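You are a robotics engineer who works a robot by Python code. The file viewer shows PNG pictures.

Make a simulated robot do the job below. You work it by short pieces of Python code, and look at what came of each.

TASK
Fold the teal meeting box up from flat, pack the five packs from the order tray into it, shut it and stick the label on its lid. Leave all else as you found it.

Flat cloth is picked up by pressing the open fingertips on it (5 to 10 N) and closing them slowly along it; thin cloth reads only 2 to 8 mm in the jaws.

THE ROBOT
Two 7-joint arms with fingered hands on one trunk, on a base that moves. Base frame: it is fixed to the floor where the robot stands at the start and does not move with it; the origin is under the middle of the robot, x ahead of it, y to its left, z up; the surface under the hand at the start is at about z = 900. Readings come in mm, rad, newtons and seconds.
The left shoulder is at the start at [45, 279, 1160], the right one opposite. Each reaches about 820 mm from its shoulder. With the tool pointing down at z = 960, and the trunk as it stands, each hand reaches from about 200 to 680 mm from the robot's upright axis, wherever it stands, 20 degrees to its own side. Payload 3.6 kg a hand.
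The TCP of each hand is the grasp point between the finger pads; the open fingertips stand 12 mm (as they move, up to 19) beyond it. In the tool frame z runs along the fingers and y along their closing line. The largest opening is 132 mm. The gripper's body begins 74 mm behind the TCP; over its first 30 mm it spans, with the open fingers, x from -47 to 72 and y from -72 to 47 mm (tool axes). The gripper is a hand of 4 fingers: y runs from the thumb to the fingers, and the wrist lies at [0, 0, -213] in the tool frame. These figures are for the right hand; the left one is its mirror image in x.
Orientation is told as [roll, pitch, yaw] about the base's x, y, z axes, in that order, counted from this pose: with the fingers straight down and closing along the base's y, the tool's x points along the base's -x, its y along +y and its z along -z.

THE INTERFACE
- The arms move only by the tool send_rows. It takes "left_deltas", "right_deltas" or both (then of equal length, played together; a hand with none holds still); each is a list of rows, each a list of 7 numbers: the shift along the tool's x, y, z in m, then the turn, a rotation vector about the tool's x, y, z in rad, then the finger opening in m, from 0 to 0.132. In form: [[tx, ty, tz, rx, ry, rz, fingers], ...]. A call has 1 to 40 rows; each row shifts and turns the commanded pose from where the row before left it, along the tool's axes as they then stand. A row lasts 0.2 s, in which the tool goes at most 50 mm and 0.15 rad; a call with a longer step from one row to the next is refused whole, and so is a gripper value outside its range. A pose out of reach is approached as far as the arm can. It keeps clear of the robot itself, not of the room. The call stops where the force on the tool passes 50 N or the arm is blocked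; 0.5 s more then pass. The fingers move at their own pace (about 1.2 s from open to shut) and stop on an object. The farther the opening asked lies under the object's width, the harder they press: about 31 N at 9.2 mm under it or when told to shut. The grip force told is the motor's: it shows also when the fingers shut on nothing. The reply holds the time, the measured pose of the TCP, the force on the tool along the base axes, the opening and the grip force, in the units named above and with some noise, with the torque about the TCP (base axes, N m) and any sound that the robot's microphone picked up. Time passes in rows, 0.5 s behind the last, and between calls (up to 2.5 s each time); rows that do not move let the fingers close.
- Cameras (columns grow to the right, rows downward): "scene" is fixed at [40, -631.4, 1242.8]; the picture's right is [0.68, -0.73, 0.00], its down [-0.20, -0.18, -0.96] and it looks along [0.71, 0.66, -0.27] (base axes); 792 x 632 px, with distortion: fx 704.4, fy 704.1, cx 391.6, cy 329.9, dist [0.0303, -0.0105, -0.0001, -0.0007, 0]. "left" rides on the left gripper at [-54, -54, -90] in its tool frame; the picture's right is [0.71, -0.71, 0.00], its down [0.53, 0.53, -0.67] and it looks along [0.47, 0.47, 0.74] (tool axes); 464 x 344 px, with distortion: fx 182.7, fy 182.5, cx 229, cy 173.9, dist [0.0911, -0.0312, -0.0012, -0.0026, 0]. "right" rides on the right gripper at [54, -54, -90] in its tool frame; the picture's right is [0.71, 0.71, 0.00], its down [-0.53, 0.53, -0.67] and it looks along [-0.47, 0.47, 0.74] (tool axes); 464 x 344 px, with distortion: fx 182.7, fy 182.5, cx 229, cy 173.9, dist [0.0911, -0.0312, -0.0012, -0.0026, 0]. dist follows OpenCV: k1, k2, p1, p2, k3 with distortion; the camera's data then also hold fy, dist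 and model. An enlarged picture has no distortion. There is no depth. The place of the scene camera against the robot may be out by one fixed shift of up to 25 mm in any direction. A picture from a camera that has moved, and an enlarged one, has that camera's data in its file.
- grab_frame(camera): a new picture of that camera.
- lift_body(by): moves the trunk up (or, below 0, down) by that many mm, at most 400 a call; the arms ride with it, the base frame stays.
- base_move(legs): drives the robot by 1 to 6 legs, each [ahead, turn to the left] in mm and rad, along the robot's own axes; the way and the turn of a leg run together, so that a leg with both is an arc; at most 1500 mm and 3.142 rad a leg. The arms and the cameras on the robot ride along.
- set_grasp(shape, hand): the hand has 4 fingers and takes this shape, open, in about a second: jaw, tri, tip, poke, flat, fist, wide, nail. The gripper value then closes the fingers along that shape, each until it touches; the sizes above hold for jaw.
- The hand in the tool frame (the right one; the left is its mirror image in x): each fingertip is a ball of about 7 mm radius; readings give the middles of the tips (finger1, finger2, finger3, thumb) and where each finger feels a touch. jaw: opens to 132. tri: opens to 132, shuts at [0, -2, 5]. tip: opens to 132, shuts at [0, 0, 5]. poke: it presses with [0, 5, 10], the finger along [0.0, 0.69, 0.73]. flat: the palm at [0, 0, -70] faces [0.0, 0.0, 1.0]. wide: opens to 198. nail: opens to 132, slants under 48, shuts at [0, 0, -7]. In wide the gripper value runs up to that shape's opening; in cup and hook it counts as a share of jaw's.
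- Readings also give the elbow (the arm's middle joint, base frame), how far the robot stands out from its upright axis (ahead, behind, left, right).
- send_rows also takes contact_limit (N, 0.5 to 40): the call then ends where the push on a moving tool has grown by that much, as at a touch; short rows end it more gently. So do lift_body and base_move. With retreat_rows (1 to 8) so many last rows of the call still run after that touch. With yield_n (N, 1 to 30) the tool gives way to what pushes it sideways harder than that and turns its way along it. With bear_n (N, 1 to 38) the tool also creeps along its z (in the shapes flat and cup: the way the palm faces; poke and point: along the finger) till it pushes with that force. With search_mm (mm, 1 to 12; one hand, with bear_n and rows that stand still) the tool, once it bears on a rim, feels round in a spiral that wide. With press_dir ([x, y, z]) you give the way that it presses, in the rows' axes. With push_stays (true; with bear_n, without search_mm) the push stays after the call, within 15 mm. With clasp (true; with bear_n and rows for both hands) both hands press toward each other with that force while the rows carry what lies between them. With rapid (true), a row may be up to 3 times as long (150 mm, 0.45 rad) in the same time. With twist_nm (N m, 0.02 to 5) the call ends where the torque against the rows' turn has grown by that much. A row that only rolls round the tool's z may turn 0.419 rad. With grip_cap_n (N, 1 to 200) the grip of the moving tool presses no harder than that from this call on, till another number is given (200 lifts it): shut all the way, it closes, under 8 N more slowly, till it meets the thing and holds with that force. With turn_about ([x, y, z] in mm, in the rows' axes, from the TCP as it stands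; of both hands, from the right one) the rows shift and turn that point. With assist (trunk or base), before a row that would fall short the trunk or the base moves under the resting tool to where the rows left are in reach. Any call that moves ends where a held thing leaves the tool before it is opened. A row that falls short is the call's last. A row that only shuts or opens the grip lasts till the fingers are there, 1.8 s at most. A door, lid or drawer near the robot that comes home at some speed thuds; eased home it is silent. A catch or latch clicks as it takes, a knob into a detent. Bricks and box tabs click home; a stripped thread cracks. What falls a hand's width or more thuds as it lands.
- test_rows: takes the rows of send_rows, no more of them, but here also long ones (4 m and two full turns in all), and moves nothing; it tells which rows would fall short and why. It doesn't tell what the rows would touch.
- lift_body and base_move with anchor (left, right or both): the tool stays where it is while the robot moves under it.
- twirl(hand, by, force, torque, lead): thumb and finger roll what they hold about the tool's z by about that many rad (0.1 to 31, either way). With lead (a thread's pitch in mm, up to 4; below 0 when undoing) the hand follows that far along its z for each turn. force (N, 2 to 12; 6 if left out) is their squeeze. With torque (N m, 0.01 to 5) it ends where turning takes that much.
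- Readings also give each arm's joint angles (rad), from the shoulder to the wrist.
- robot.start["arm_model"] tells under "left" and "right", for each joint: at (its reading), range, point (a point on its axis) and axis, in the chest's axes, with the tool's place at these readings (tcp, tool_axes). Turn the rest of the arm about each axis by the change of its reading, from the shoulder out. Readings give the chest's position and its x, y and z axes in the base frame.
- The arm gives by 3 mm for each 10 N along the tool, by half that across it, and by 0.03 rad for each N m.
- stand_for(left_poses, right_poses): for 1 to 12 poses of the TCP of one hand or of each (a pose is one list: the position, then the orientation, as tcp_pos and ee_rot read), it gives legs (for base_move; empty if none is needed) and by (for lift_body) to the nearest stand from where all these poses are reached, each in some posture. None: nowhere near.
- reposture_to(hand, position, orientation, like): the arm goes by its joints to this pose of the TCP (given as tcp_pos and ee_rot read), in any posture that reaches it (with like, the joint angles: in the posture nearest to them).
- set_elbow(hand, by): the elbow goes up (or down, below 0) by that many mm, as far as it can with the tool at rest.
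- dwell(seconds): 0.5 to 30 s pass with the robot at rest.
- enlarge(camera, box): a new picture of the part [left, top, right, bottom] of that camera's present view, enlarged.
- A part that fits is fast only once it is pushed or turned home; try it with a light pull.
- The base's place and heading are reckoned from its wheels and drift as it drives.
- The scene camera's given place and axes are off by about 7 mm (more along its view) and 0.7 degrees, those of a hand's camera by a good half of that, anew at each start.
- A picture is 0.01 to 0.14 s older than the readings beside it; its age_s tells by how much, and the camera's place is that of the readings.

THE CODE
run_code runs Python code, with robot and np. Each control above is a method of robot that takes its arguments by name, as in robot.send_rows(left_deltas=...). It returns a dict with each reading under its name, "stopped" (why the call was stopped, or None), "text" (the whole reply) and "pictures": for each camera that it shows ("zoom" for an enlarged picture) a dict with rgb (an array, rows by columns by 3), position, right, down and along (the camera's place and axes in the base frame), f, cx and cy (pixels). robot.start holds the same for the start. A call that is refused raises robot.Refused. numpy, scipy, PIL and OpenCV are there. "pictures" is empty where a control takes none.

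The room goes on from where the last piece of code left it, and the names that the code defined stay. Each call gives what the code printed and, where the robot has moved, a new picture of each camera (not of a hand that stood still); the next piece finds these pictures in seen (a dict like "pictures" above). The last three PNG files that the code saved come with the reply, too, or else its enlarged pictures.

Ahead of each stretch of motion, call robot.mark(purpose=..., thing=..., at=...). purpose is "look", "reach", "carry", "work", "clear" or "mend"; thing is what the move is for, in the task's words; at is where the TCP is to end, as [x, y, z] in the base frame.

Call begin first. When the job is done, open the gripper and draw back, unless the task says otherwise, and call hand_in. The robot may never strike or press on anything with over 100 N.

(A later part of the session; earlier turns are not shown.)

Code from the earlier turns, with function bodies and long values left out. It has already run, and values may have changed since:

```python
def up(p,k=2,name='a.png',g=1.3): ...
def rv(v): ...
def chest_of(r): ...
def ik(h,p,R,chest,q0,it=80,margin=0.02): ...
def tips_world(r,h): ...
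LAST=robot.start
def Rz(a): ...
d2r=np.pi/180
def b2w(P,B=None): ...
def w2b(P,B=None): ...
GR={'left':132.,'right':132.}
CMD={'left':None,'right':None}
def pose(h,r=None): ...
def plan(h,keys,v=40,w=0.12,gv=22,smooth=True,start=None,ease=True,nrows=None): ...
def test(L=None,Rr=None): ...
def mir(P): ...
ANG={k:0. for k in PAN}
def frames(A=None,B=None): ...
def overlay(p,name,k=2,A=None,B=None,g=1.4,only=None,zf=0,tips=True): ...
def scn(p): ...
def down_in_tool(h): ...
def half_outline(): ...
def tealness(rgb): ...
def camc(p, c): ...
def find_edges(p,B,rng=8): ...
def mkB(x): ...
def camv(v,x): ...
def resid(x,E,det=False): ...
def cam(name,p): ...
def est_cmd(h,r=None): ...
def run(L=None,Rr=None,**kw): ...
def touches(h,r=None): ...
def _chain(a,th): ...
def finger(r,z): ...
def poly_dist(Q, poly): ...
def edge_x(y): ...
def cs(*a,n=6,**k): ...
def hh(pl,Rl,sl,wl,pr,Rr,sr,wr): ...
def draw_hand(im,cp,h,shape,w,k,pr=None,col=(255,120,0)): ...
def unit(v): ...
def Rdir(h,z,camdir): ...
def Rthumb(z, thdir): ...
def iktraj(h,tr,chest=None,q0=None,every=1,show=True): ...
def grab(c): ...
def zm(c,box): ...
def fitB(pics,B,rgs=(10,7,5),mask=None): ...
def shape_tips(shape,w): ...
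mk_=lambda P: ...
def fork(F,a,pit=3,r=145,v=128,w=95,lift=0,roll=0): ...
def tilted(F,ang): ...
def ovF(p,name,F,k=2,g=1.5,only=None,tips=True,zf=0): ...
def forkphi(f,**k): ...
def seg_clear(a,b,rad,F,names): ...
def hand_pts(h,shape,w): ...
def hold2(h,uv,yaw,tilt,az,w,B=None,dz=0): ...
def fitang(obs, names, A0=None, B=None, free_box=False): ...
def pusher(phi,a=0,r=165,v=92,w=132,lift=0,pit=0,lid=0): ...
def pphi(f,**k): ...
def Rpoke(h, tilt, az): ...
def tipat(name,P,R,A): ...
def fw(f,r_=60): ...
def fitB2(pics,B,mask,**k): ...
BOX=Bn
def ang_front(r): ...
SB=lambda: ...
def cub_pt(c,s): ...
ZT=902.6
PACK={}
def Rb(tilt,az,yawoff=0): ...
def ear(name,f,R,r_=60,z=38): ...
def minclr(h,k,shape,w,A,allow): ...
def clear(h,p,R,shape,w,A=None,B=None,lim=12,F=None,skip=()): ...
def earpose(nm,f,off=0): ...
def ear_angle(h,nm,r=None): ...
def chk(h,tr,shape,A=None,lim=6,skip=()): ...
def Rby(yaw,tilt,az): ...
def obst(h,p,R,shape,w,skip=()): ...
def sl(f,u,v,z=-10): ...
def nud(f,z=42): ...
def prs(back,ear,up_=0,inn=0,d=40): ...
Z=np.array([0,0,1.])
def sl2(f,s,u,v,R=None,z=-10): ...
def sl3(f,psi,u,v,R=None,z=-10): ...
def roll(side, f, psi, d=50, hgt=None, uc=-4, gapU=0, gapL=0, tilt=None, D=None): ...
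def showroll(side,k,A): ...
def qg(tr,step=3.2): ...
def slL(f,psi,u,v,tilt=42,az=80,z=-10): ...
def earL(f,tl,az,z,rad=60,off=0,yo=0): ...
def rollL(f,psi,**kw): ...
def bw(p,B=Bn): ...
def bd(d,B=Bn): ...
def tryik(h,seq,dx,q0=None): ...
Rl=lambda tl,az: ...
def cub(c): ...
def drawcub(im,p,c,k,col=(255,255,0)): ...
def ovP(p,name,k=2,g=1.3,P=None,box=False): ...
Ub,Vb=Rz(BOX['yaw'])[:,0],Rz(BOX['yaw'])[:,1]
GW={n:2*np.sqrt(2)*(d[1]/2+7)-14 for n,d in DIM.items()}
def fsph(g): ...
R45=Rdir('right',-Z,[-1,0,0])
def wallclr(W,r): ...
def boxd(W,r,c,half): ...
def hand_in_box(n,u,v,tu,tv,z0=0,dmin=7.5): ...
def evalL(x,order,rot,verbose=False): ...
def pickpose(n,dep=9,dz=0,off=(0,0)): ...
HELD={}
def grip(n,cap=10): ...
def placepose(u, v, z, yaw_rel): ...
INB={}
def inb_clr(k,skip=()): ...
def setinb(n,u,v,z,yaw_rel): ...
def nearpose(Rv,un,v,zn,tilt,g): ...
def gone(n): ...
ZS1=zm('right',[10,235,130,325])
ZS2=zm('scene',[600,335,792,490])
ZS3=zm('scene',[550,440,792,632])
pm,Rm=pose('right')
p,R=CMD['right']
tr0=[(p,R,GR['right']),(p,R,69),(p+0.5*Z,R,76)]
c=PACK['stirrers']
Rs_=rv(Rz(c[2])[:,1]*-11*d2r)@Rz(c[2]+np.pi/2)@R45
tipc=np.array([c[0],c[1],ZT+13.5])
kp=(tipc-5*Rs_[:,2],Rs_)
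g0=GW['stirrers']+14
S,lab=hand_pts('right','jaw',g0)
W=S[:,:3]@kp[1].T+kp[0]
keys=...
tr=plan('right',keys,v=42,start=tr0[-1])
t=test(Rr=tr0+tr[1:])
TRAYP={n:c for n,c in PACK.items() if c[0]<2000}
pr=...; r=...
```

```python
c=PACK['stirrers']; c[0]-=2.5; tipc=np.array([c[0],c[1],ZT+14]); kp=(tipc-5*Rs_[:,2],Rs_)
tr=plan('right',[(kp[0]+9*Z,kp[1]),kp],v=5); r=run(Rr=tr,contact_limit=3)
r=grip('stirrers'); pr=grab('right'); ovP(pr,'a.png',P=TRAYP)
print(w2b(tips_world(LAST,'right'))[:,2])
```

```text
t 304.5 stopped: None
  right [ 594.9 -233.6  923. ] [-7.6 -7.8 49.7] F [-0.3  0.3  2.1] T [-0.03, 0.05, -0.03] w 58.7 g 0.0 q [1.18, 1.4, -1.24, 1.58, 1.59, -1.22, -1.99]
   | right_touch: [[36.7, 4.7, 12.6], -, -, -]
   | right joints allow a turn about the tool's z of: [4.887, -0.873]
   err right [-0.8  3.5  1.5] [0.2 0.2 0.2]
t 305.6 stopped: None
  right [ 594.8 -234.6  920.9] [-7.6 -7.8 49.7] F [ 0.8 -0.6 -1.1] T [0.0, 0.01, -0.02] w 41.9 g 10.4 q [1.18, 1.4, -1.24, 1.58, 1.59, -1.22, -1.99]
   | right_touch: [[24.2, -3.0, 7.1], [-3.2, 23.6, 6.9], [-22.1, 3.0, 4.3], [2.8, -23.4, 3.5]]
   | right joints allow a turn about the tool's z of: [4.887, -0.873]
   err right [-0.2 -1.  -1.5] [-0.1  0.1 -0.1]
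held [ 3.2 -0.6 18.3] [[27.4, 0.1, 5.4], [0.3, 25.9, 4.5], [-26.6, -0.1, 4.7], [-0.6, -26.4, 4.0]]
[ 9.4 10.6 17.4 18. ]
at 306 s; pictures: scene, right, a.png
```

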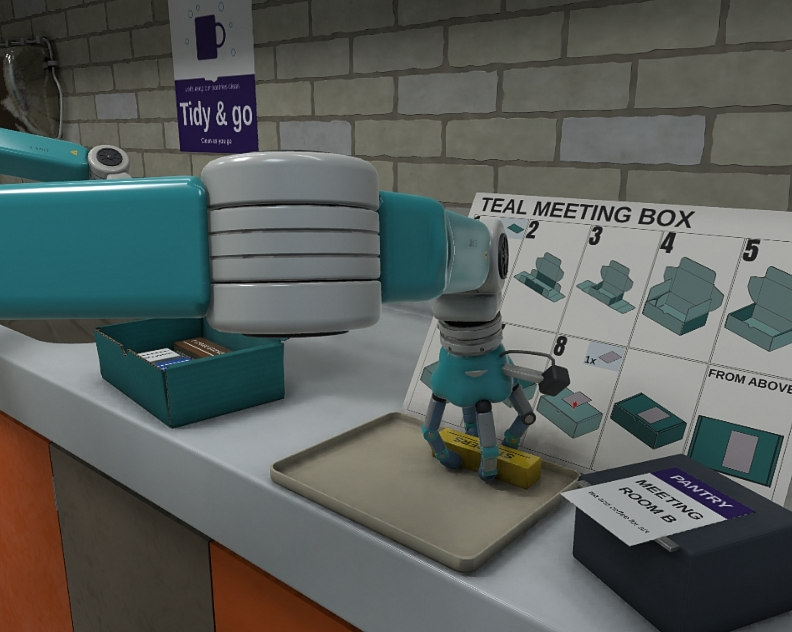

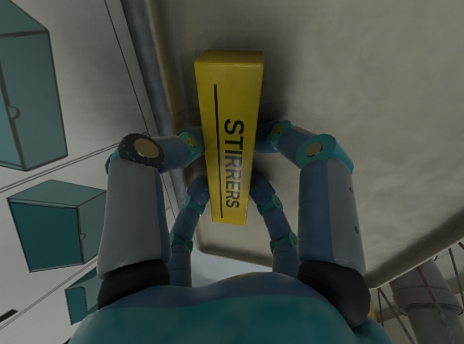

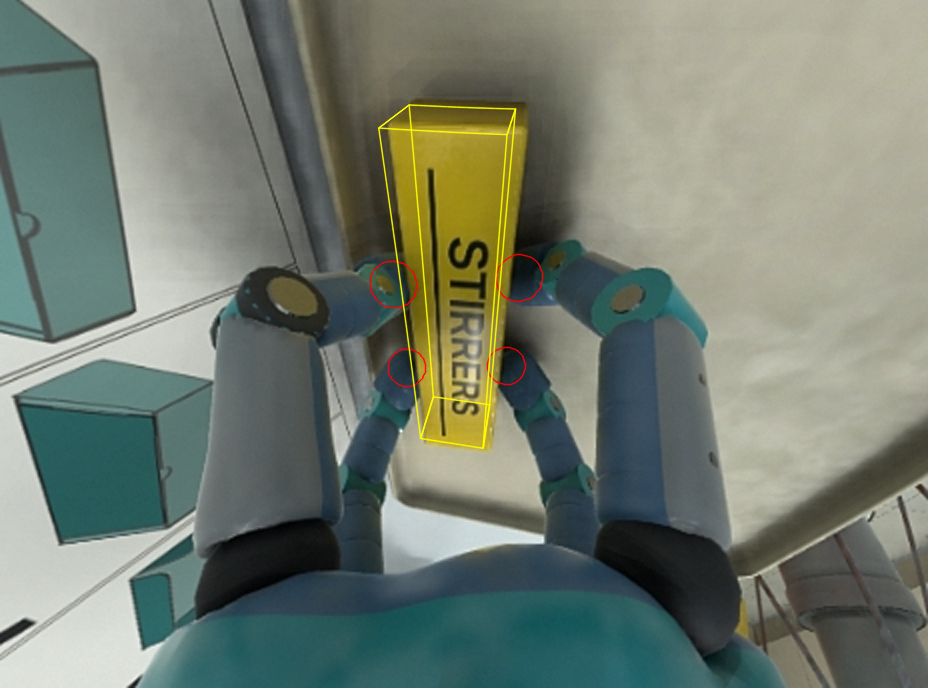

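```python
pm,Rm=pose('right'); HELD['p']=HELD['p']+Rm.T@np.array([-2,0,0]); gone('stirrers')
p,R=CMD['right']; U0,V0,Z0=42,36,34.4
kpl=placepose(U0,V0,Z0+0.5,0); print(cs('right',kpl[0],kpl[1],'jaw',52,n=3),inb_clr((kpl[0],kpl[1],52)))
tr=plan('right',[(p+32*Z-[3,0,0],R),(p+[-25,45,75],R),(b2w([10,-150,122]),kpl[1]),placepose(25,V0-12,92,0),placepose(U0-4,V0,62,0)],v=42)
chk('right',[(a,b,42) for a,b,c in tr],'jaw',lim=8); t=test(Rr=tr)
robot.mark(purpose='carry',thing='stirrers pack',at=list(kpl[0]))
r=run(Rr=tr); print(w2b(pose('right')[0]))
PH3=grab('right'); ovP(PH3,'a.png',g=1.9,P=INB,box=True)
tr=plan('right',[placepose(U0,V0,Z0+10,0),kpl],v=5); r=run(Rr=tr,contact_limit=2.5); print(w2b(pose('right')[0]),w2b(kpl[0]))
setinb('stirrers',U0,V0,Z0,0)
pr=grab('right'); ovP(pr,'b.png',g=1.9,P=INB,box=True)
z2=zm('scene',[80,290,300,466]); ovP(z2,'c.png',k=1,g=1.8,P=INB)
```

```text
th.M-back:-0 th.M-lid:-0 f3.M-back:-0 (np.float64(5.2), 'f1.tip', 'coffee')
rows 15 0:f1.tip-table 6; 0:(-8, 'f1.D', 'tray'); 1:(7, 'f1.tip', 'tray')
every row is in reach
right fingertips at the last pose, as now bent (base frame): [[544.0, 224.0, 973.0], [548.0, 261.0, 973.0], [584.0, 257.0, 980.0], [580.0, 221.0, 981.0]]
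t 309.1 stopped: None
  right [565.3 242.6 982.6] [-7.8 -7.5 39.2] F [ 0.6 -0.2  0.2] T [-0.03, -0.02, 0.02] w 41.7 g 9.7 q [1.7, 0.35, -1.31, 1.4, 1.49, -1.54, -0.86]
   | right_touch: [[22.2, -3.0, 7.1], [-3.2, 22.8, 7.3], [-22.6, 2.9, 3.0], [2.9, -23.1, 4.6]]
   | right joints allow a turn about the tool's z of: [3.84, -2.094]
   err right [ 4.1  1.5 -0.2] [-0.4  0.1 -0.3]
[42.2 40.4 80.1]
t 311.1 stopped: stopped in row 7 (right hand): the force on the tool changed by as much as was asked; the commanded pose now lies on the row's line, as far along as the tool got
  right [563.2 239.8 959.8] [-7.6 -7.5 39.6] F [-0.2  0.   1.4] T [-0.03, 0.0, -0.01] w 41.7 g 10.0 q [1.66, 0.35, -1.33, 1.42, 1.46, -1.51, -0.85]
   | right_touch: [[23.1, -3.2, 7.2], [-2.7, 22.8, 5.2], [-23.1, 2.9, 4.4], [2.9, -23.0, 3.7]]
   | right joints allow a turn about the tool's z of: [3.84, -2.094]
   | stopped in row 7 (right hand): the force on the tool changed by as much as was asked; the commanded pose now lies on the row's line, as far along as the tool got
   err right [-2.  -0.8  4.1] [-0.2  0.2  0.1]
[40.4 37.4 57.3] [42.3 38.4 53.2]
at 311 s; pictures: scene, right, a.png, b.png, c.png
```

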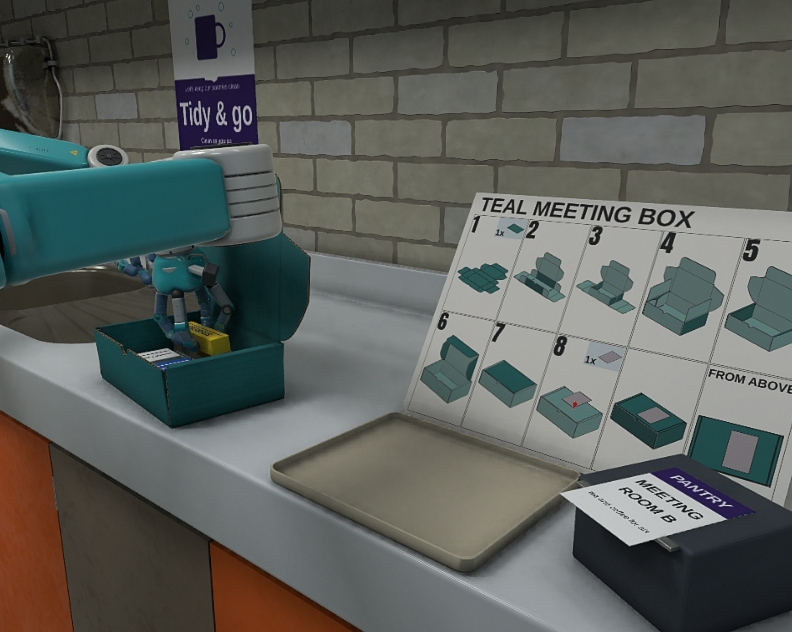

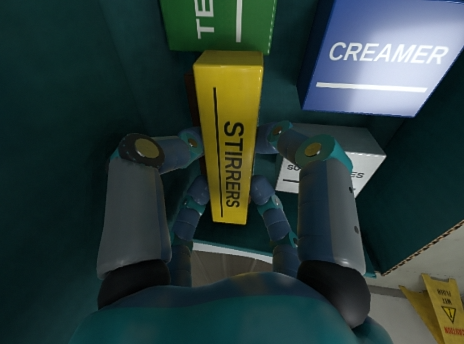

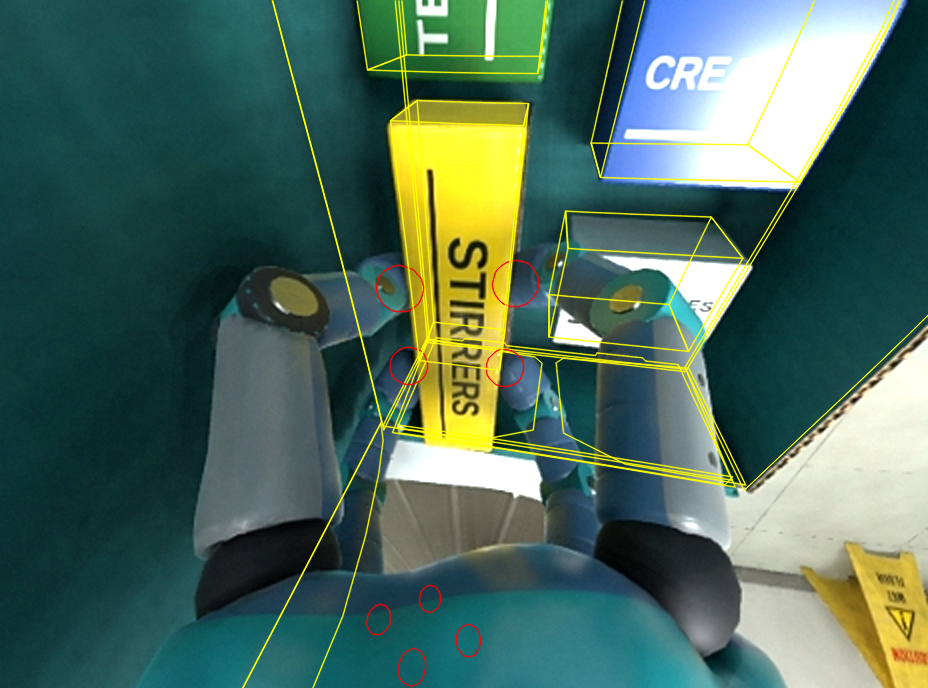

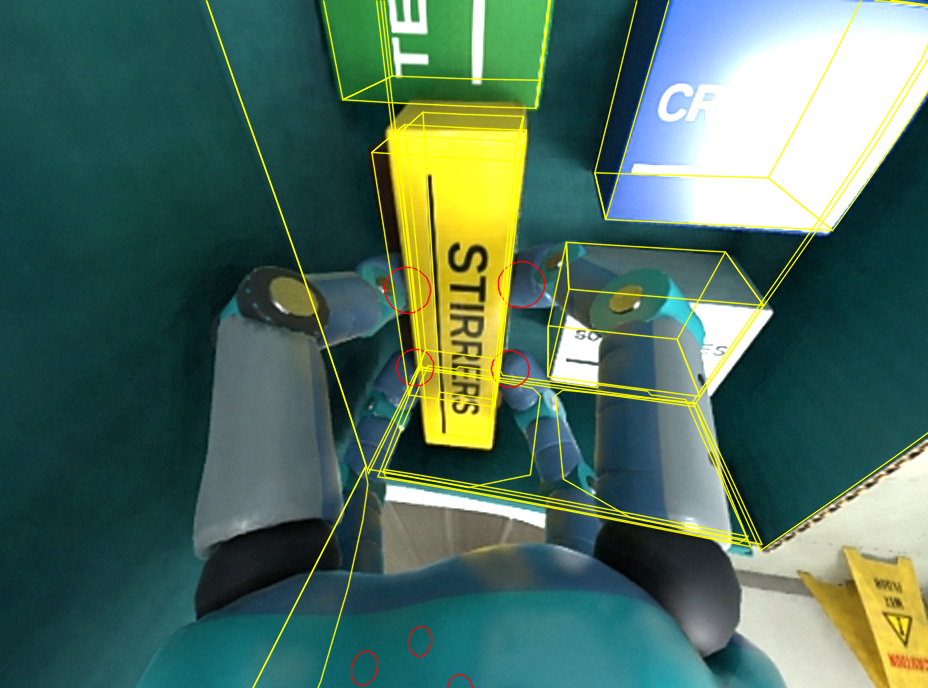

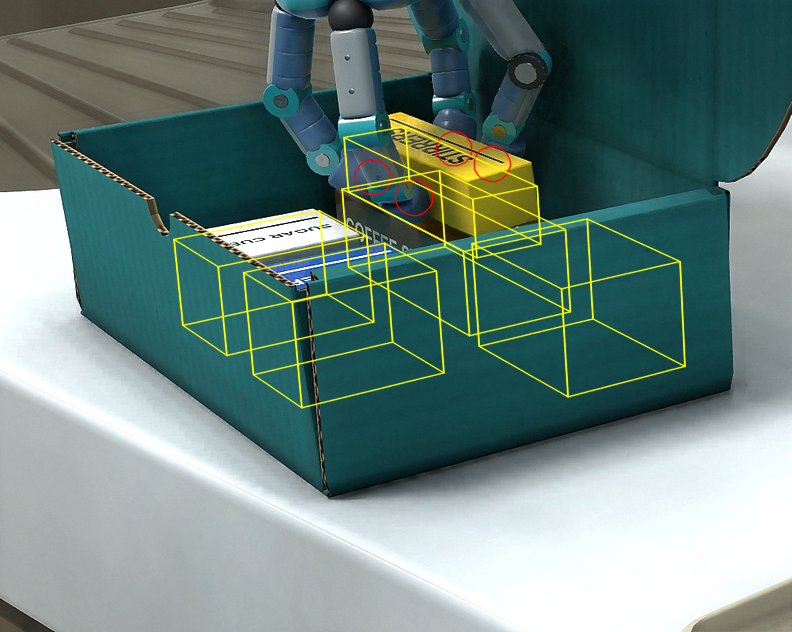

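```python
V0=39.5
tr=plan('right',[placepose(U0,V0,Z0+5.5,0),placepose(U0,V0,Z0+0.3,0)],v=2.5); r=run(Rr=tr,contact_limit=2.5); print(w2b(pose('right')[0]),w2b(placepose(U0,V0,Z0,0)[0]))
setinb('stirrers',U0,V0,Z0,0)
pr=grab('right'); ovP(pr,'b.png',g=1.9,P=INB,box=True)
z2=zm('scene',[80,290,300,466]); ovP(z2,'c.png',k=1,g=1.8,P=INB)
```

```text
t 312.9 stopped: stopped in row 6 (right hand): the force on the tool changed by as much as was asked; the commanded pose now lies on the row's line, as far along as the tool got
  right [565.6 242.5 958.9] [-7.6 -8.  39.6] F [ 1.3 -1.1  0.4] T [-0.08, -0.01, -0.01] w 41.7 g 9.7 q [1.66, 0.34, -1.33, 1.41, 1.45, -1.5, -0.86]
   | right_touch: [[23.3, -2.9, 6.8], [-2.3, 23.1, 6.1], [-23.3, 2.4, 3.7], [2.7, -22.6, 3.9]]
   | right joints allow a turn about the tool's z of: [4.014, -2.094]
   | stopped in row 6 (right hand): the force on the tool changed by as much as was asked; the commanded pose now lies on the row's line, as far along as the tool got
   err right [ 0.  -1.6  3.4] [ 0.1 -0.2  0.2]
[42.5 40.3 56.4] [42.3 41.9 52.7]
at 313 s; pictures: scene, right, b.png, c.png
```

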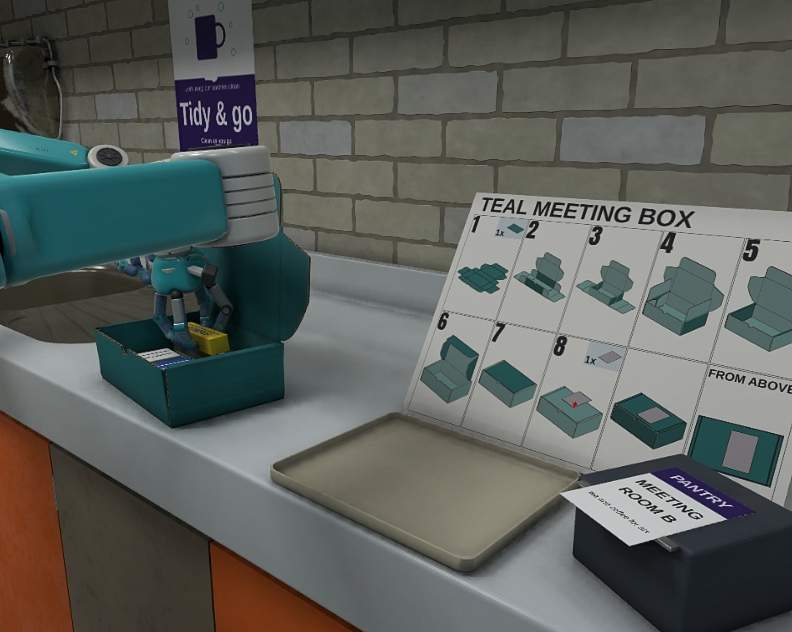

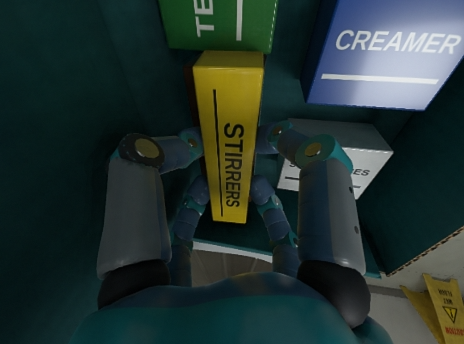

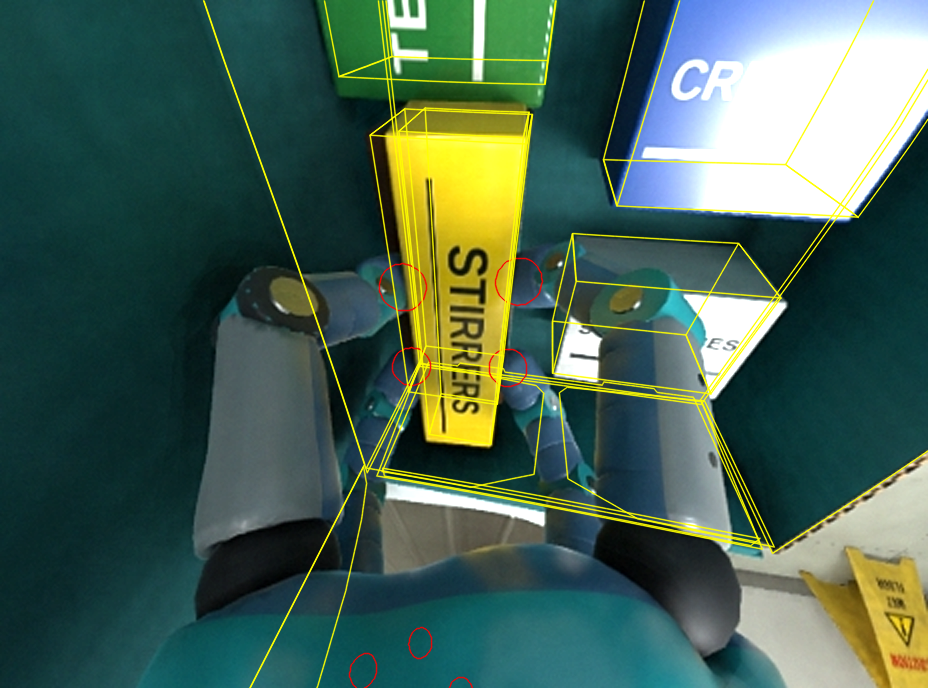

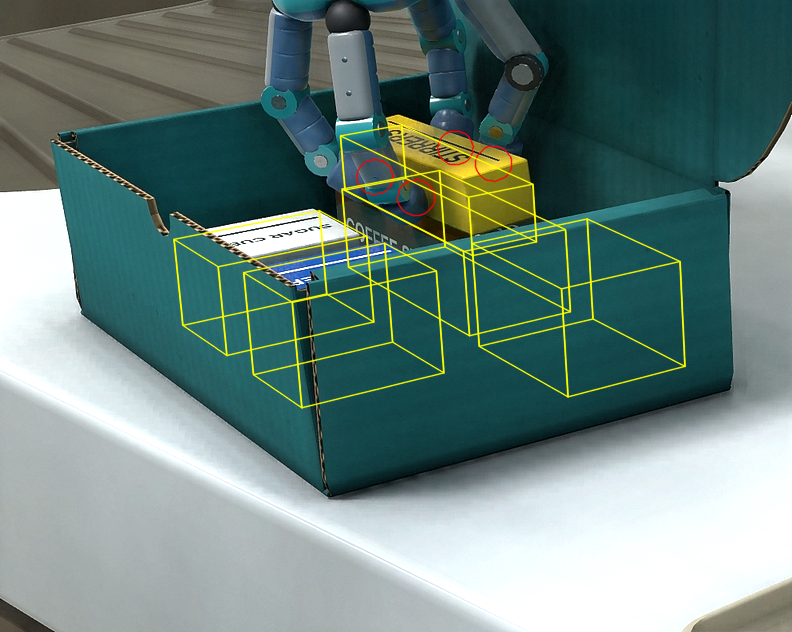

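```python
robot.mark(purpose='mend',thing='stirrers pack',at=list(placepose(U0,35.5,Z0,0)[0]))
tr=plan('right',[placepose(U0,38,Z0+10,0),placepose(U0,44,Z0+9,0),placepose(U0,44,Z0+2.0,0)],v=4,smooth=False); r=run(Rr=tr); print(w2b(pose('right')[0]))
pr=grab('right'); ovP(pr,'a.png',g=1.9,P=INB,box=True)
if r['right_contact_force'][2]<1.2:
    tr=plan('right',[placepose(U0,35.5,Z0+1.8,0),placepose(U0,35.5,Z0+0.5,0)],v=3,smooth=False); r=run(Rr=tr); print(w2b(pose('right')[0]),w2b(placepose(U0,35.5,Z0,0)[0]))
    setinb('stirrers',U0,35.5,Z0,0)
pr=grab('right'); ovP(pr,'b.png',g=1.9,P=INB,box=True)
z2=zm('scene',[80,290,300,466]); ovP(z2,'c.png',k=1,g=1.8,P=INB)
```

```text
t 314.3 stopped: None
  right [565.5 249.7 956.3] [-7.6 -7.8 39. ] F [ 0.  -0.3  0.6] T [0.04, 0.0, 0.0] w 41.7 g 9.9 q [1.66, 0.32, -1.33, 1.38, 1.45, -1.5, -0.85]
   | right_touch: [[22.7, -2.9, 5.8], [-2.9, 22.1, 5.7], [-23.1, 2.8, 4.3], [3.7, -22.1, 3.7]]
   | right joints allow a turn about the tool's z of: [4.014, -2.094]
   err right [-0.6  1.1 -0.9] [-0.  -0.1 -0.5]
[41.6 47.5 53.8]
t 315.6 stopped: None
  right [566.3 240.2 955.9] [-7.7 -7.8 39.5] F [ 0.5 -0.4 -0.1] T [0.02, -0.02, 0.04] w 41.9 g 10.1 q [1.65, 0.35, -1.33, 1.41, 1.44, -1.5, -0.86]
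   | right_touch: [[22.8, -2.8, 6.1], [-3.1, 23.1, 6.2], [-23.4, 2.9, 3.9], [3.4, -22.1, 3.5]]
   | right joints allow a turn about the tool's z of: [4.014, -2.094]
   err right [1.1 0.  0.2] [-0.1 -0.1  0. ]
[43.4 38.1 53.4] [42.3 37.9 52.7]
at 316 s; pictures: scene, right, a.png, b.png, c.png
```

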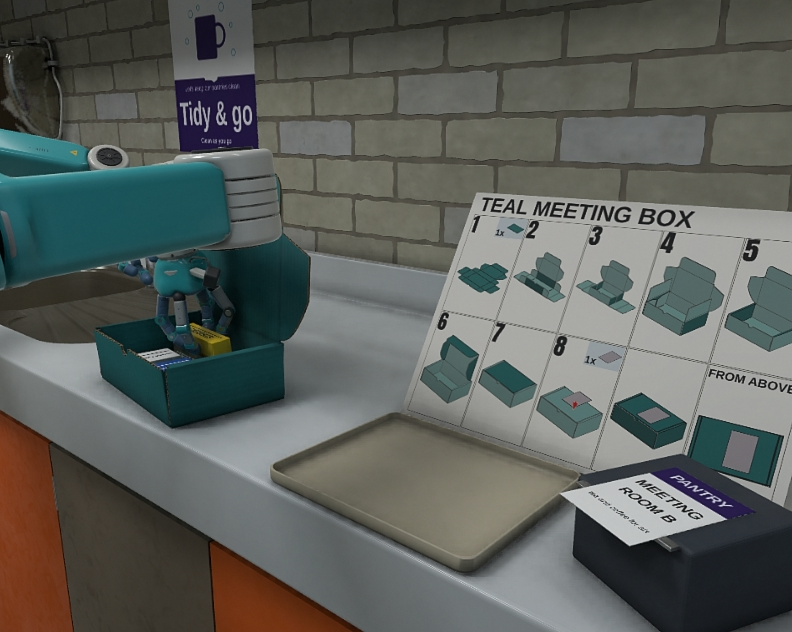

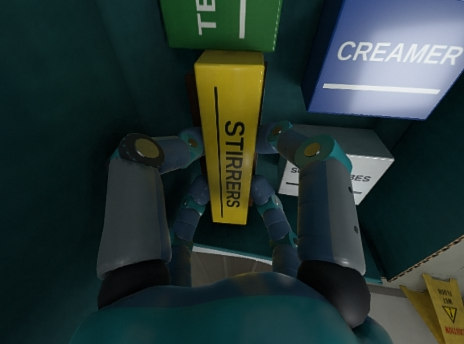

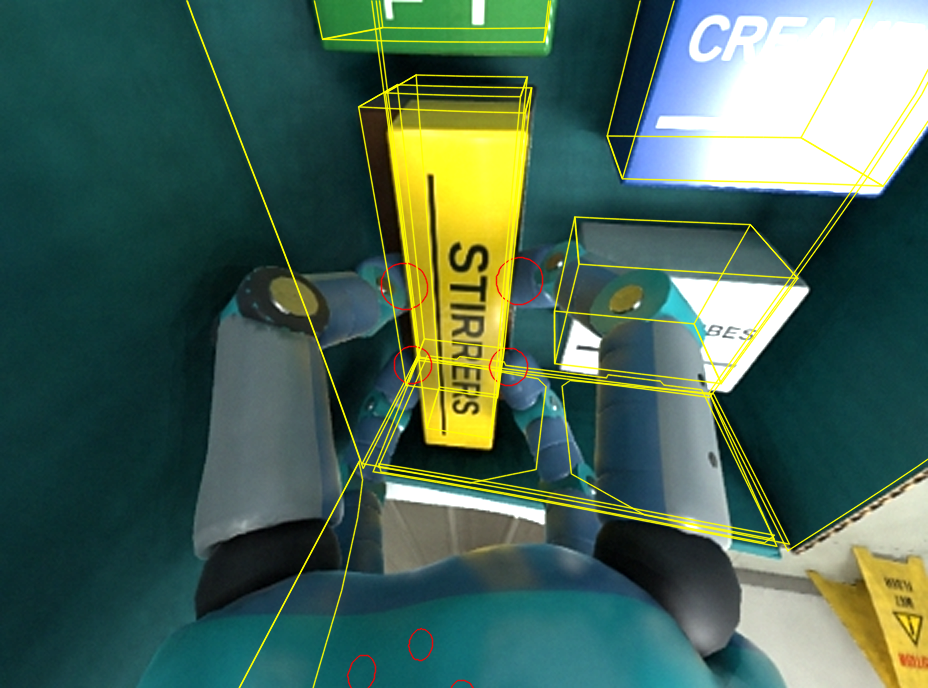

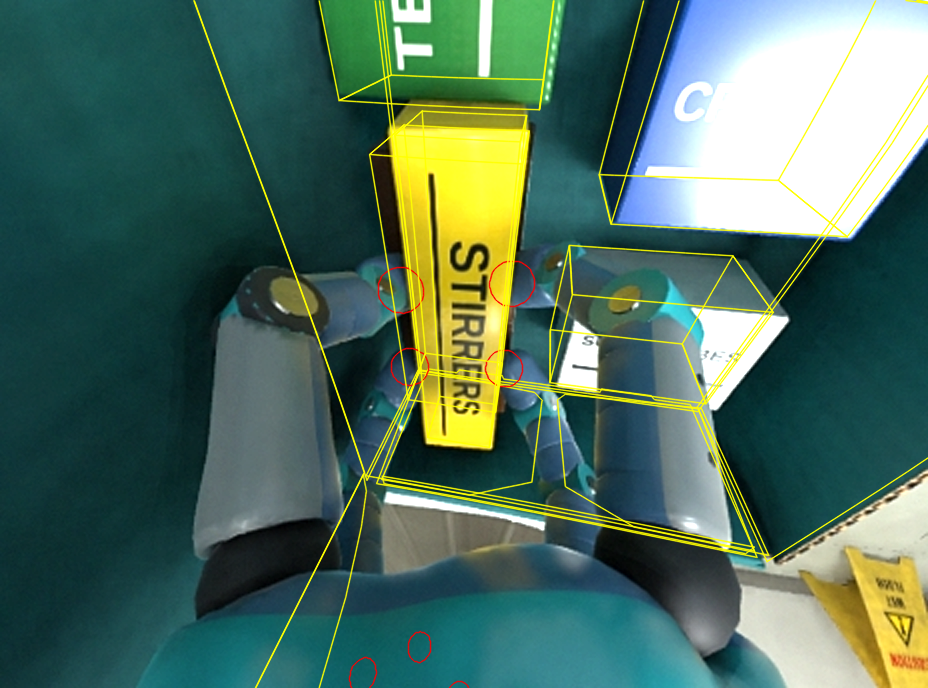

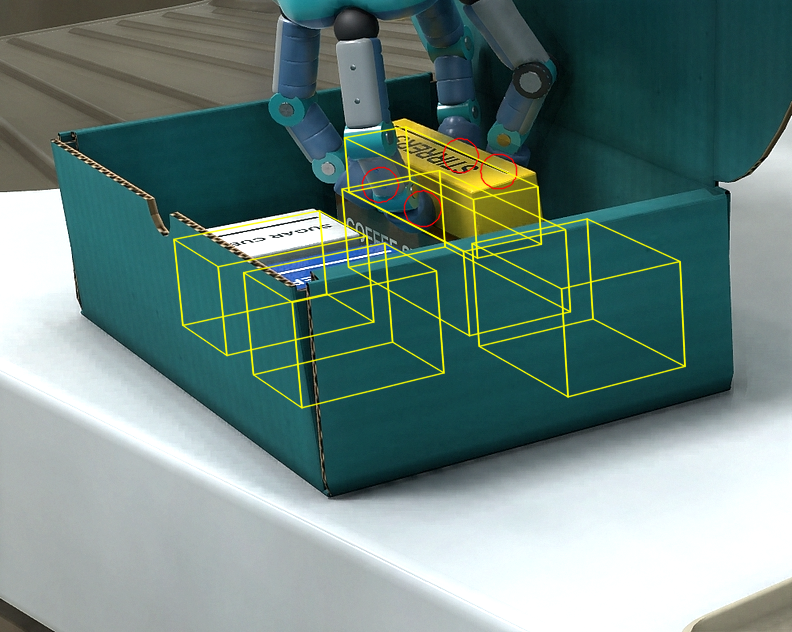

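```python
ANG.update(lid=0,tuck=0)
def tuckpose(lam,th,play,v=0,rt=9,slant=0,g=10):
    # lam: lid crease angle, th: tuck angle, hand turned 'play' further than the tuck
    A={'lid':lam,'tuck':th}; Rt,t=frames(A)['tuck']
    tip=Rt@np.array([295.36+rt,v,-1.5])+t
    ax=rv(Rt[:,1]*-play*d2r)@Rt
    z=-(np.cos(slant*d2r)*ax[:,0])+np.sin(slant*d2r)*ax[:,1]
    side=-(np.cos(slant*d2r)*ax[:,1]+np.sin(slant*d2r)*ax[:,0])
    R=Rdir('right',z,side); return (tip-5*R[:,2],R,g)
ch=chest_of(LAST); q0=np.array(LAST['right_joint angles'])
for v in(-30,15):
  for sl_ in (0,12):
    q=q0.copy(); print('v',v,'slant',sl_)
    for lam,th,pl in((0,0,0),(0,0,17),(-3,40,20),(-6,65,20),(-9,82,20)):
        k=tuckpose(lam,th,pl,v,slant=sl_); q,e1,e2=ik('right',k[0],k[1],ch,q)
        print('  ',lam,th,w2b(k[0]).round(),q.round(2).tolist(),round(e1),round(e2,2),cs('right',k[0],k[1],'jaw',10,{'lid':lam,'tuck':th},lim=6,n=7) if v==15 else '')
```

```text
v -30 slant 0
   0 0 [ 96. -30. 231.] [1.88, 0.4, -1.18, 0.84, 1.79, -1.89, -1.36] 0 0.0 
   0 0 [ 94. -30. 231.] [1.88, 0.55, -1.21, 1.27, 1.65, -1.71, -1.13] 0 0.0 
   -3 40 [ 93. -30. 227.] [1.93, 0.66, -1.41, 1.88, 1.04, -1.57, -0.61] 0 0.0 
   -6 65 [ 97. -30. 222.] [1.93, 0.6, -1.61, 2.02, 0.61, -1.7, -0.35] 0 0.0 
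   -9 82 [103. -30. 217.] [1.91, 0.52, -1.76, 2.02, 0.35, -1.82, -0.24] 0 0.0 
v -30 slant 12
   0 0 [ 96. -31. 231.] [1.79, 0.54, -1.08, 1.04, 1.85, -1.75, -1.29] 0 0.0 
   0 0 [ 94. -31. 231.] [1.78, 0.67, -1.11, 1.4, 1.66, -1.57, -1.13] 0 0.0 
   -3 40 [ 93. -31. 227.] [1.8, 0.79, -1.31, 1.99, 0.95, -1.42, -0.67] 0 0.0 
   -6 65 [ 97. -31. 222.] [1.77, 0.74, -1.48, 2.14, 0.44, -1.54, -0.48] 0 0.0 
   -9 82 [104. -31. 217.] [1.73, 0.68, -1.62, 2.13, 0.1, -1.64, -0.41] 0 0.0 
v 15 slant 0
   0 0 [ 96.  15. 231.] [1.96, 0.2, -1.19, 0.54, 1.77, -1.9, -1.46] 0 0.0 f1.tip-tuck:-0 f2.tip-tuck:-0 f3.tip-tuck:-0 th.tip-tuck:-0 f1.tip-lid:4 f2.tip-lid:4 f3.tip-lid:4
   0 0 [ 94.  15. 231.] [1.93, 0.41, -1.23, 1.09, 1.64, -1.7, -1.15] 0 0.0 f3.P-tuck:-1 th.P-tuck:-1 f3.tip-tuck:-0 th.tip-tuck:-0 f1.tip-lid:2 f2.tip-lid:2
   -3 40 [ 93.  15. 227.] [1.99, 0.53, -1.46, 1.73, 1.07, -1.54, -0.59] 0 0.0 f3.P-tuck:-3 th.P-tuck:-3 f1.tip-tuck:-0 f2.tip-tuck:-0 f1.tip-lid:2 f2.tip-lid:2 f1.D-lid:5
   -6 65 [ 97.  15. 222.] [2.01, 0.46, -1.65, 1.87, 0.69, -1.66, -0.32] 0 0.0 f3.P-tuck:-3 th.P-tuck:-3 f1.tip-tuck:-0 f2.tip-tuck:-0 f1.tip-lid:1 f2.tip-lid:1 f1.D-lid:3
   -9 82 [103.  15. 217.] [1.99, 0.38, -1.79, 1.87, 0.45, -1.77, -0.18] 0 0.0 f3.P-tuck:-3 th.P-tuck:-3 f1.tip-lid:-1 f2.tip-lid:-1 f1.tip-tuck:-0 f2.tip-tuck:-0 f1.D-lid:1
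v 15 slant 12
   0 0 [ 96.  14. 231.] [1.84, 0.39, -1.09, 0.86, 1.82, -1.75, -1.31] 0 0.0 f1.tip-tuck:-0 f2.tip-tuck:-0 f3.tip-tuck:-0 th.tip-tuck:-0 f1.tip-lid:3 th.tip-lid:3 f2.tip-lid:6
   0 0 [ 94.  14. 231.] [1.83, 0.53, -1.13, 1.27, 1.65, -1.56, -1.12] 0 0.0 th.P-tuck:-1 f1.tip-tuck:-1 f3.tip-tuck:-1 f3.P-tuck:-1 f1.tip-lid:1 f2.tip-lid:4 f1.D-lid:4
   -3 40 [ 93.  14. 227.] [1.87, 0.65, -1.36, 1.87, 0.97, -1.41, -0.64] 0 0.0 th.P-tuck:-4 f3.P-tuck:-4 f1.tip-tuck:-1 f3.tip-tuck:-1 f1.tip-lid:0 f1.D-lid:3 f2.tip-lid:3
   -6 65 [ 97.  14. 222.] [1.86, 0.6, -1.54, 2.01, 0.49, -1.53, -0.42] 0 0.0 th.P-tuck:-4 f3.P-tuck:-4 f1.tip-lid:-1 f1.tip-tuck:-1 f3.tip-tuck:-1 f1.D-lid:1 f2.tip-lid:2
   -9 82 [104.  14. 217.] [1.84, 0.54, -1.68, 2.0, 0.19, -1.64, -0.34] 0 0.0 th.P-tuck:-4 f3.P-tuck:-4 f1.tip-lid:-3 f1.D-lid:-2 f1.tip-tuck:-1 f3.tip-tuck:-1 f2.tip-lid:1
at 316 s; pictures: none, as the robot has not moved
```

```python
KT=tuckpose(0,0,11,v=0,rt=11,slant=6)
def flapL(f,r_,D,tl,az,yo,lam=0,off=0):
    R=Rb(tl,az,yo); return tipat('fL',(149.2+r_,107.2+D,-10-off),R,{'fL':f,'lid':lam}),R
path=[(0,62,50,0),(22,64,50,4),(45,68,51,3),(70,74,52,1),(90,78,52,0),(115,82,52,-1),(138,85,52,-2)]
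for yo in(-180,-135,-90,0):
  print('yo',yo)
  for f,r_,D,lam in path[::2]:
    res=[]
    for tl in(45,55,65,75):
        for az in(75,90,105,120,135):
            k=flapL(f,r_,D,tl,az,yo,lam); A={'fL':f,'lid':lam}
            c=minclr('left',k,'poke',0,A,('fL',)); h_=hh(k[0],k[1],'poke',0,KT[0],KT[1],'jaw',10)[0]
            res.append((min(c[0],h_-15,14),tl,az,c[1],c[2],h_))
    res.sort(key=lambda x:(-x[0],x[1])); print('  ',f,[(round(a),b,c,d,e,g) for a,b,c,d,e,g in res[:5]])
```

```text
yo -180
   0 [(0, 75, 75, 'th.M', 'fL', 157), (-1, 65, 75, 'th.M', 'fL', 153), (-2, 55, 75, 'th.M', 'fL', 149), (-3, 75, 90, 'th.M', 'fL', 157), (-4, 65, 90, 'th.M', 'fL', 153)]
   45 [(8, 75, 75, 'th.M', 'fL', 146), (6, 75, 90, 'th.M', 'fL', 147), (5, 65, 75, 'th.M', 'fL', 143), (4, 75, 105, 'th.M', 'fL', 147), (4, 65, 90, 'th.M', 'fL', 143)]
   90 [(10, 75, 90, 'th.M', 'fL', 116), (10, 75, 75, 'th.M', 'fL', 115), (10, 75, 105, 'th.M', 'fL', 116), (9, 75, 120, 'th.M', 'fL', 116), (7, 75, 135, 'th.M', 'fL', 116)]
   138 [(12, 75, 135, 'th.M', 'fL', 75), (11, 75, 120, 'f1.D', 'fL', 76), (8, 65, 135, 'th.M', 'fL', 71), (8, 65, 120, 'th.M', 'fL', 71), (4, 55, 135, 'th.M', 'fL', 63)]
yo -135
   0 [(6, 75, 90, 'f3.D', 'fL', 158), (6, 75, 105, 'th.M', 'fL', 151), (5, 75, 75, 'f3.D', 'fL', 159), (5, 65, 105, 'f3.D', 'fL', 142), (4, 55, 120, 'th.M', 'fL', 122)]
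   45 [(11, 75, 75, 'f3.D', 'fL', 146), (9, 75, 90, 'f3.D', 'fL', 148), (7, 65, 75, 'f3.D', 'fL', 143), (7, 75, 105, 'f3.D', 'fL', 148), (6, 75, 120, 'f3.D', 'fL', 141)]
   90 [(14, 75, 105, 'th.M', 'fL', 118), (14, 75, 120, 'f3.D', 'fL', 116), (12, 75, 135, 'f3.D', 'fL', 110), (11, 75, 90, 'th.M', 'fL', 116), (11, 65, 105, 'th.M', 'fL', 115)]
   138 [(12, 75, 135, 'th.M', 'fL', 71), (9, 65, 135, 'th.M', 'fL', 63), (8, 75, 120, 'th.M', 'fL', 76), (6, 55, 135, 'th.M', 'fL', 54), (6, 65, 120, 'th.M', 'fL', 70)]
yo -90
   0 [(1, 75, 75, 'f3.M', 'fL', 152), (-2, 65, 75, 'f3.M', 'fL', 141), (-2, 75, 90, 'f3.M', 'fL', 152), (-4, 45, 105, 'f3.tip', 'fL', 119), (-5, 65, 90, 'f3.M', 'fL', 142)]
   45 [(11, 75, 75, 'f3.D', 'fL', 141), (9, 75, 90, 'f3.D', 'fL', 142), (7, 75, 105, 'f3.D', 'fL', 142), (5, 65, 75, 'f3.D', 'fL', 130), (4, 65, 90, 'f3.D', 'fL', 131)]
   90 [(13, 75, 90, 'f3.D', 'fL', 110), (13, 75, 105, 'f3.D', 'fL', 111), (12, 75, 120, 'f3.D', 'fL', 111), (10, 75, 135, 'f3.D', 'fL', 109), (10, 75, 75, 'th.M', 'fL', 108)]
   138 [(14, 75, 135, 'th.M', 'fL', 66), (10, 65, 135, 'f3.D', 'fL', 55), (9, 75, 120, 'th.M', 'fL', 68), (8, 65, 120, 'th.M', 'fL', 56), (3, 75, 105, 'th.M', 'fL', 67)]
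yo 0
   0 [(0, 75, 75, 'f2.M', 'fL', 153), (-3, 65, 75, 'f2.M', 'fL', 142), (-3, 75, 90, 'f2.D', 'fL', 153), (-5, 75, 135, 'f2.D', 'fL', 146), (-5, 45, 105, 'f2.tip', 'fL', 120)]
   45 [(11, 75, 75, 'f2.D', 'fL', 142), (9, 75, 90, 'f2.D', 'fL', 143), (6, 75, 105, 'f2.D', 'fL', 143), (5, 65, 75, 'f2.D', 'fL', 131), (4, 65, 90, 'f2.D', 'fL', 132)]
   90 [(14, 75, 90, 'f2.D', 'fL', 111), (13, 75, 105, 'f2.D', 'fL', 111), (13, 75, 75, 'f3.D', 'fL', 109), (12, 75, 120, 'f2.D', 'fL', 111), (10, 75, 135, 'f2.D', 'fL', 110)]
   138 [(14, 75, 135, 'f2.D', 'fL', 66), (11, 75, 120, 'f3.D', 'fL', 68), (10, 65, 135, 'f2.D', 'fL', 55), (10, 65, 120, 'f2.D', 'fL', 56), (3, 55, 135, 'f2.D', 'fL', 44)]
at 316 s; pictures: none, as the robot has not moved
```

```python
zt_=zm('scene',[150,150,350,310]); overlay(zt_,'a.png',k=1,g=1.6,B=dict(c=BOX['c']+[0.5,-2,0],yaw=BOX['yaw']))
p,R=CMD['right']
tr0=[(p,R,GR['right']),(p,R,44),(p+0.5*Z,R,52)]
def tk(rt,play,g,dz=0,du=0): 
    k=tuckpose(0,0,play,v=0,rt=rt,slant=6,g=g); return (k[0]+dz*Z+du*Ub,k[1],g)
keys=[(p+30*Z-4*Ub,R,52),(b2w([25,25,150]),R,50),(b2w([35,5,260]),tk(60,22,48)[1],48),tk(82,26,48,du=-28),tk(80,26,48),tk(50,18,42),tk(30,12,36)]
trR=plan('right',keys,v=34,start=tr0[-1]); chk('right',trR,'jaw',lim=7); trR=tr0+qg(trR)[1:]
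FP=[(0,62,50,72,92,0),(22,64,50,72,88,4),(45,68,51,72,86,3),(70,74,52,70,95,1),(90,78,52,68,105,0),(115,82,52,67,118,-1),(138,85,52,66,130,-2)]
def fp(i,off=0): f,r_,D,tl,az,lam=FP[i]; return flapL(f,r_,D,tl,az,-135,lam,off)
k0=fp(0,5); kpre=(k0[0]+62*Vb+4*Ub,k0[1],39)
trL=plan('left',[kpre],nrows=len(trR)-1); chk('left',trL,'jaw',lim=15)
t=test(L=trL,Rr=trR); iktraj('right',trR,every=4); q=iktraj('left',trL,every=6)
full=plan('left',[k0]+[fp(i) for i in range(7)],start=trL[-1],v=25); iktraj('left',full,q0=q,every=2)
for i in range(7):
    k=fp(i); print(FP[i][0],cs('left',k[0],k[1],'poke',0,{'fL':FP[i][0],'lid':FP[i][5]},lim=12,n=5))
```

```text
rows 12 0:th.M-lid -1; 1:th.M-lid 2
rows 14 
every row is in reach
left fingertips at the last pose, as now bent (base frame): [[668.0, 418.0, 1017.0], [630.0, 420.0, 1017.0], [629.0, 409.0, 1054.0], [667.0, 407.0, 1054.0]]
right fingertips at the last pose, as now bent (base frame): [[596.0, 179.0, 1144.0], [599.0, 216.0, 1149.0], [634.0, 211.0, 1153.0], [631.0, 176.0, 1150.0]]
0 [1.64, 0.35, -1.33, 1.41, 1.44, -1.5, -0.86] el [ 443.  -33. 1177.] err 0 0.00
4 [1.72, 0.38, -1.27, 1.44, 1.51, -1.58, -0.85] el [ 441.  -37. 1205.] err 0 0.00
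8 [1.87, 0.54, -1.13, 1.52, 1.62, -1.69, -0.87] el [ 425.  -70. 1271.] err 0 0.00
12 [1.95, 0.51, -1.11, 1.18, 1.6, -1.71, -1.16] el [ 418.  -55. 1291.] err 0 0.00
14 [1.88, 0.46, -1.11, 1.07, 1.68, -1.74, -1.22] el [ 426.  -46. 1268.] err 0 0.00
0 [1.59, 1.16, -1.62, 1.39, -0.45, 1.17, 1.66] el [ 361.  705. 1223.] err 0 0.00
6 [1.36, 1.19, -1.33, 1.44, -0.5, 1.02, 0.71] el [ 349.  725. 1181.] err 0 0.00
12 [1.15, 1.01, -1.0, 1.18, -0.51, 1.23, -0.42] el [ 369.  702. 1115.] err 0 0.00
14 [1.15, 0.93, -0.95, 1.06, -0.53, 1.34, -0.69] el [ 381.  684. 1105.] err 0 0.00
0 [1.15, 0.93, -0.95, 1.06, -0.53, 1.34, -0.69] el [ 381.  684. 1105.] err 0 0.00
2 [1.16, 0.89, -0.96, 1.12, -0.54, 1.25, -0.65] el [ 387.  675. 1102.] err 0 0.00
4 [1.14, 0.93, -0.96, 1.29, -0.55, 1.18, -0.62] el [ 380.  686. 1101.] err 0 0.00
6 [1.11, 1.05, -0.97, 1.58, -0.58, 0.97, -0.48] el [ 357.  715. 1113.] err 0 0.00
8 [1.19, 1.17, -1.1, 1.87, -0.75, 0.57, -0.16] el [ 343.  733. 1147.] err 0 0.00
10 [1.66, 1.22, -1.68, 2.07, -1.11, 0.07, 0.44] el [ 349.  712. 1240.] err 0 0.00
12 [2.21, 0.97, -2.32, 2.13, -0.78, -0.4, 0.49] el [ 356.  622. 1349.] err 0 0.00
0 th.tip-fL:0 th.D-fL:2 f3.D-fL:5 f3.tip-fL:7
22 th.tip-fL:0 th.D-fL:3 f3.D-fL:4 f3.M-fL:8
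45 th.tip-fL:-0 th.D-fL:3 f3.D-fL:8
70 th.tip-fL:0 th.D-fL:3
90 th.tip-fL:-0 th.D-fL:2
115 th.tip-fL:-0 th.D-fL:2 th.M-fL:10
138 th.tip-fL:-0 th.D-fL:1 th.M-fL:8
at 316 s; pictures: scene, a.png
```

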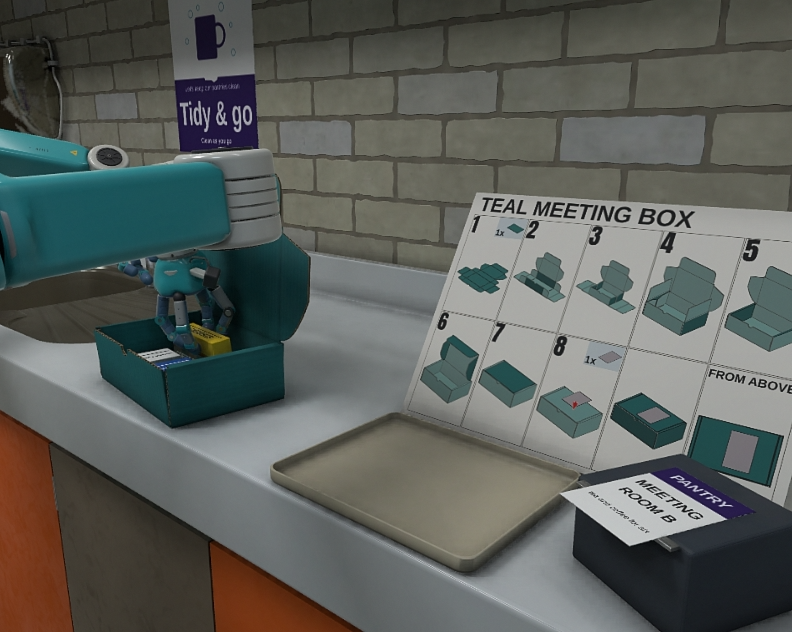

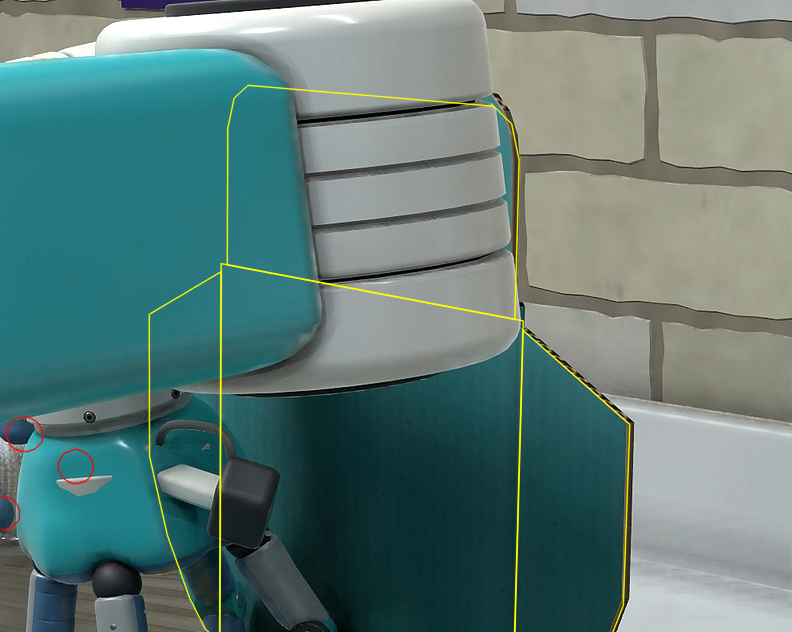

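```python
tr0=[(p,R,GR['right']),(p,R,44),(p+0.5*Z-1*Ub,R,51)]
keys=[(p+30*Z-5*Ub,R,51),(b2w([25,25,150]),R,50),(b2w([32,5,262]),tk(60,22,48)[1],48),tk(88,26,48,du=-32),tk(86,26,48),tk(60,20,44)]
trR=plan('right',keys,v=34,start=tr0[-1]); trR=tr0+qg(trR)[1:]
trL=plan('left',[kpre],nrows=len(trR)-1)
t=test(L=trL,Rr=trR)
if 'every row is in reach' in t['text']:
    robot.mark(purpose='reach',thing='tuck flap of the lid (right hand); left lid flap (left hand)',at=list(KT[0]))
    r=run(L=trL,Rr=trR)
    pr=grab('right'); overlay(pr,'b.png',k=2,g=1.6)
    zt_=zm('scene',[130,130,380,330]); overlay(zt_,'a.png',k=1,g=1.6,B=dict(c=BOX['c']+[0.5,-2,0],yaw=BOX['yaw']))
    z2=zm('scene',[80,290,300,466]); ovP(z2,'c.png',k=1,g=1.8,P=INB)
```

```text
every row is in reach
left fingertips at the last pose, as now bent (base frame): [[668.0, 418.0, 1017.0], [630.0, 420.0, 1017.0], [629.0, 409.0, 1053.0], [667.0, 407.0, 1054.0]]
right fingertips at the last pose, as now bent (base frame): [[598.0, 179.0, 1172.0], [601.0, 215.0, 1177.0], [636.0, 211.0, 1185.0], [633.0, 176.0, 1182.0]]
Traceback (most recent call last):
  File "code155", line 8, in <module>
    r=run(L=trL,Rr=trR)
  File "code21", line 8, in run
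    r=_run(L,Rr,**kw)
  File "code12", line 61, in run
    r=robot.send_rows(**a,**kw); LAST=r; i=min(n,i+step)
Refused: row 2 steps farther than a row can; nothing moved
at 316 s; pictures: scene
```

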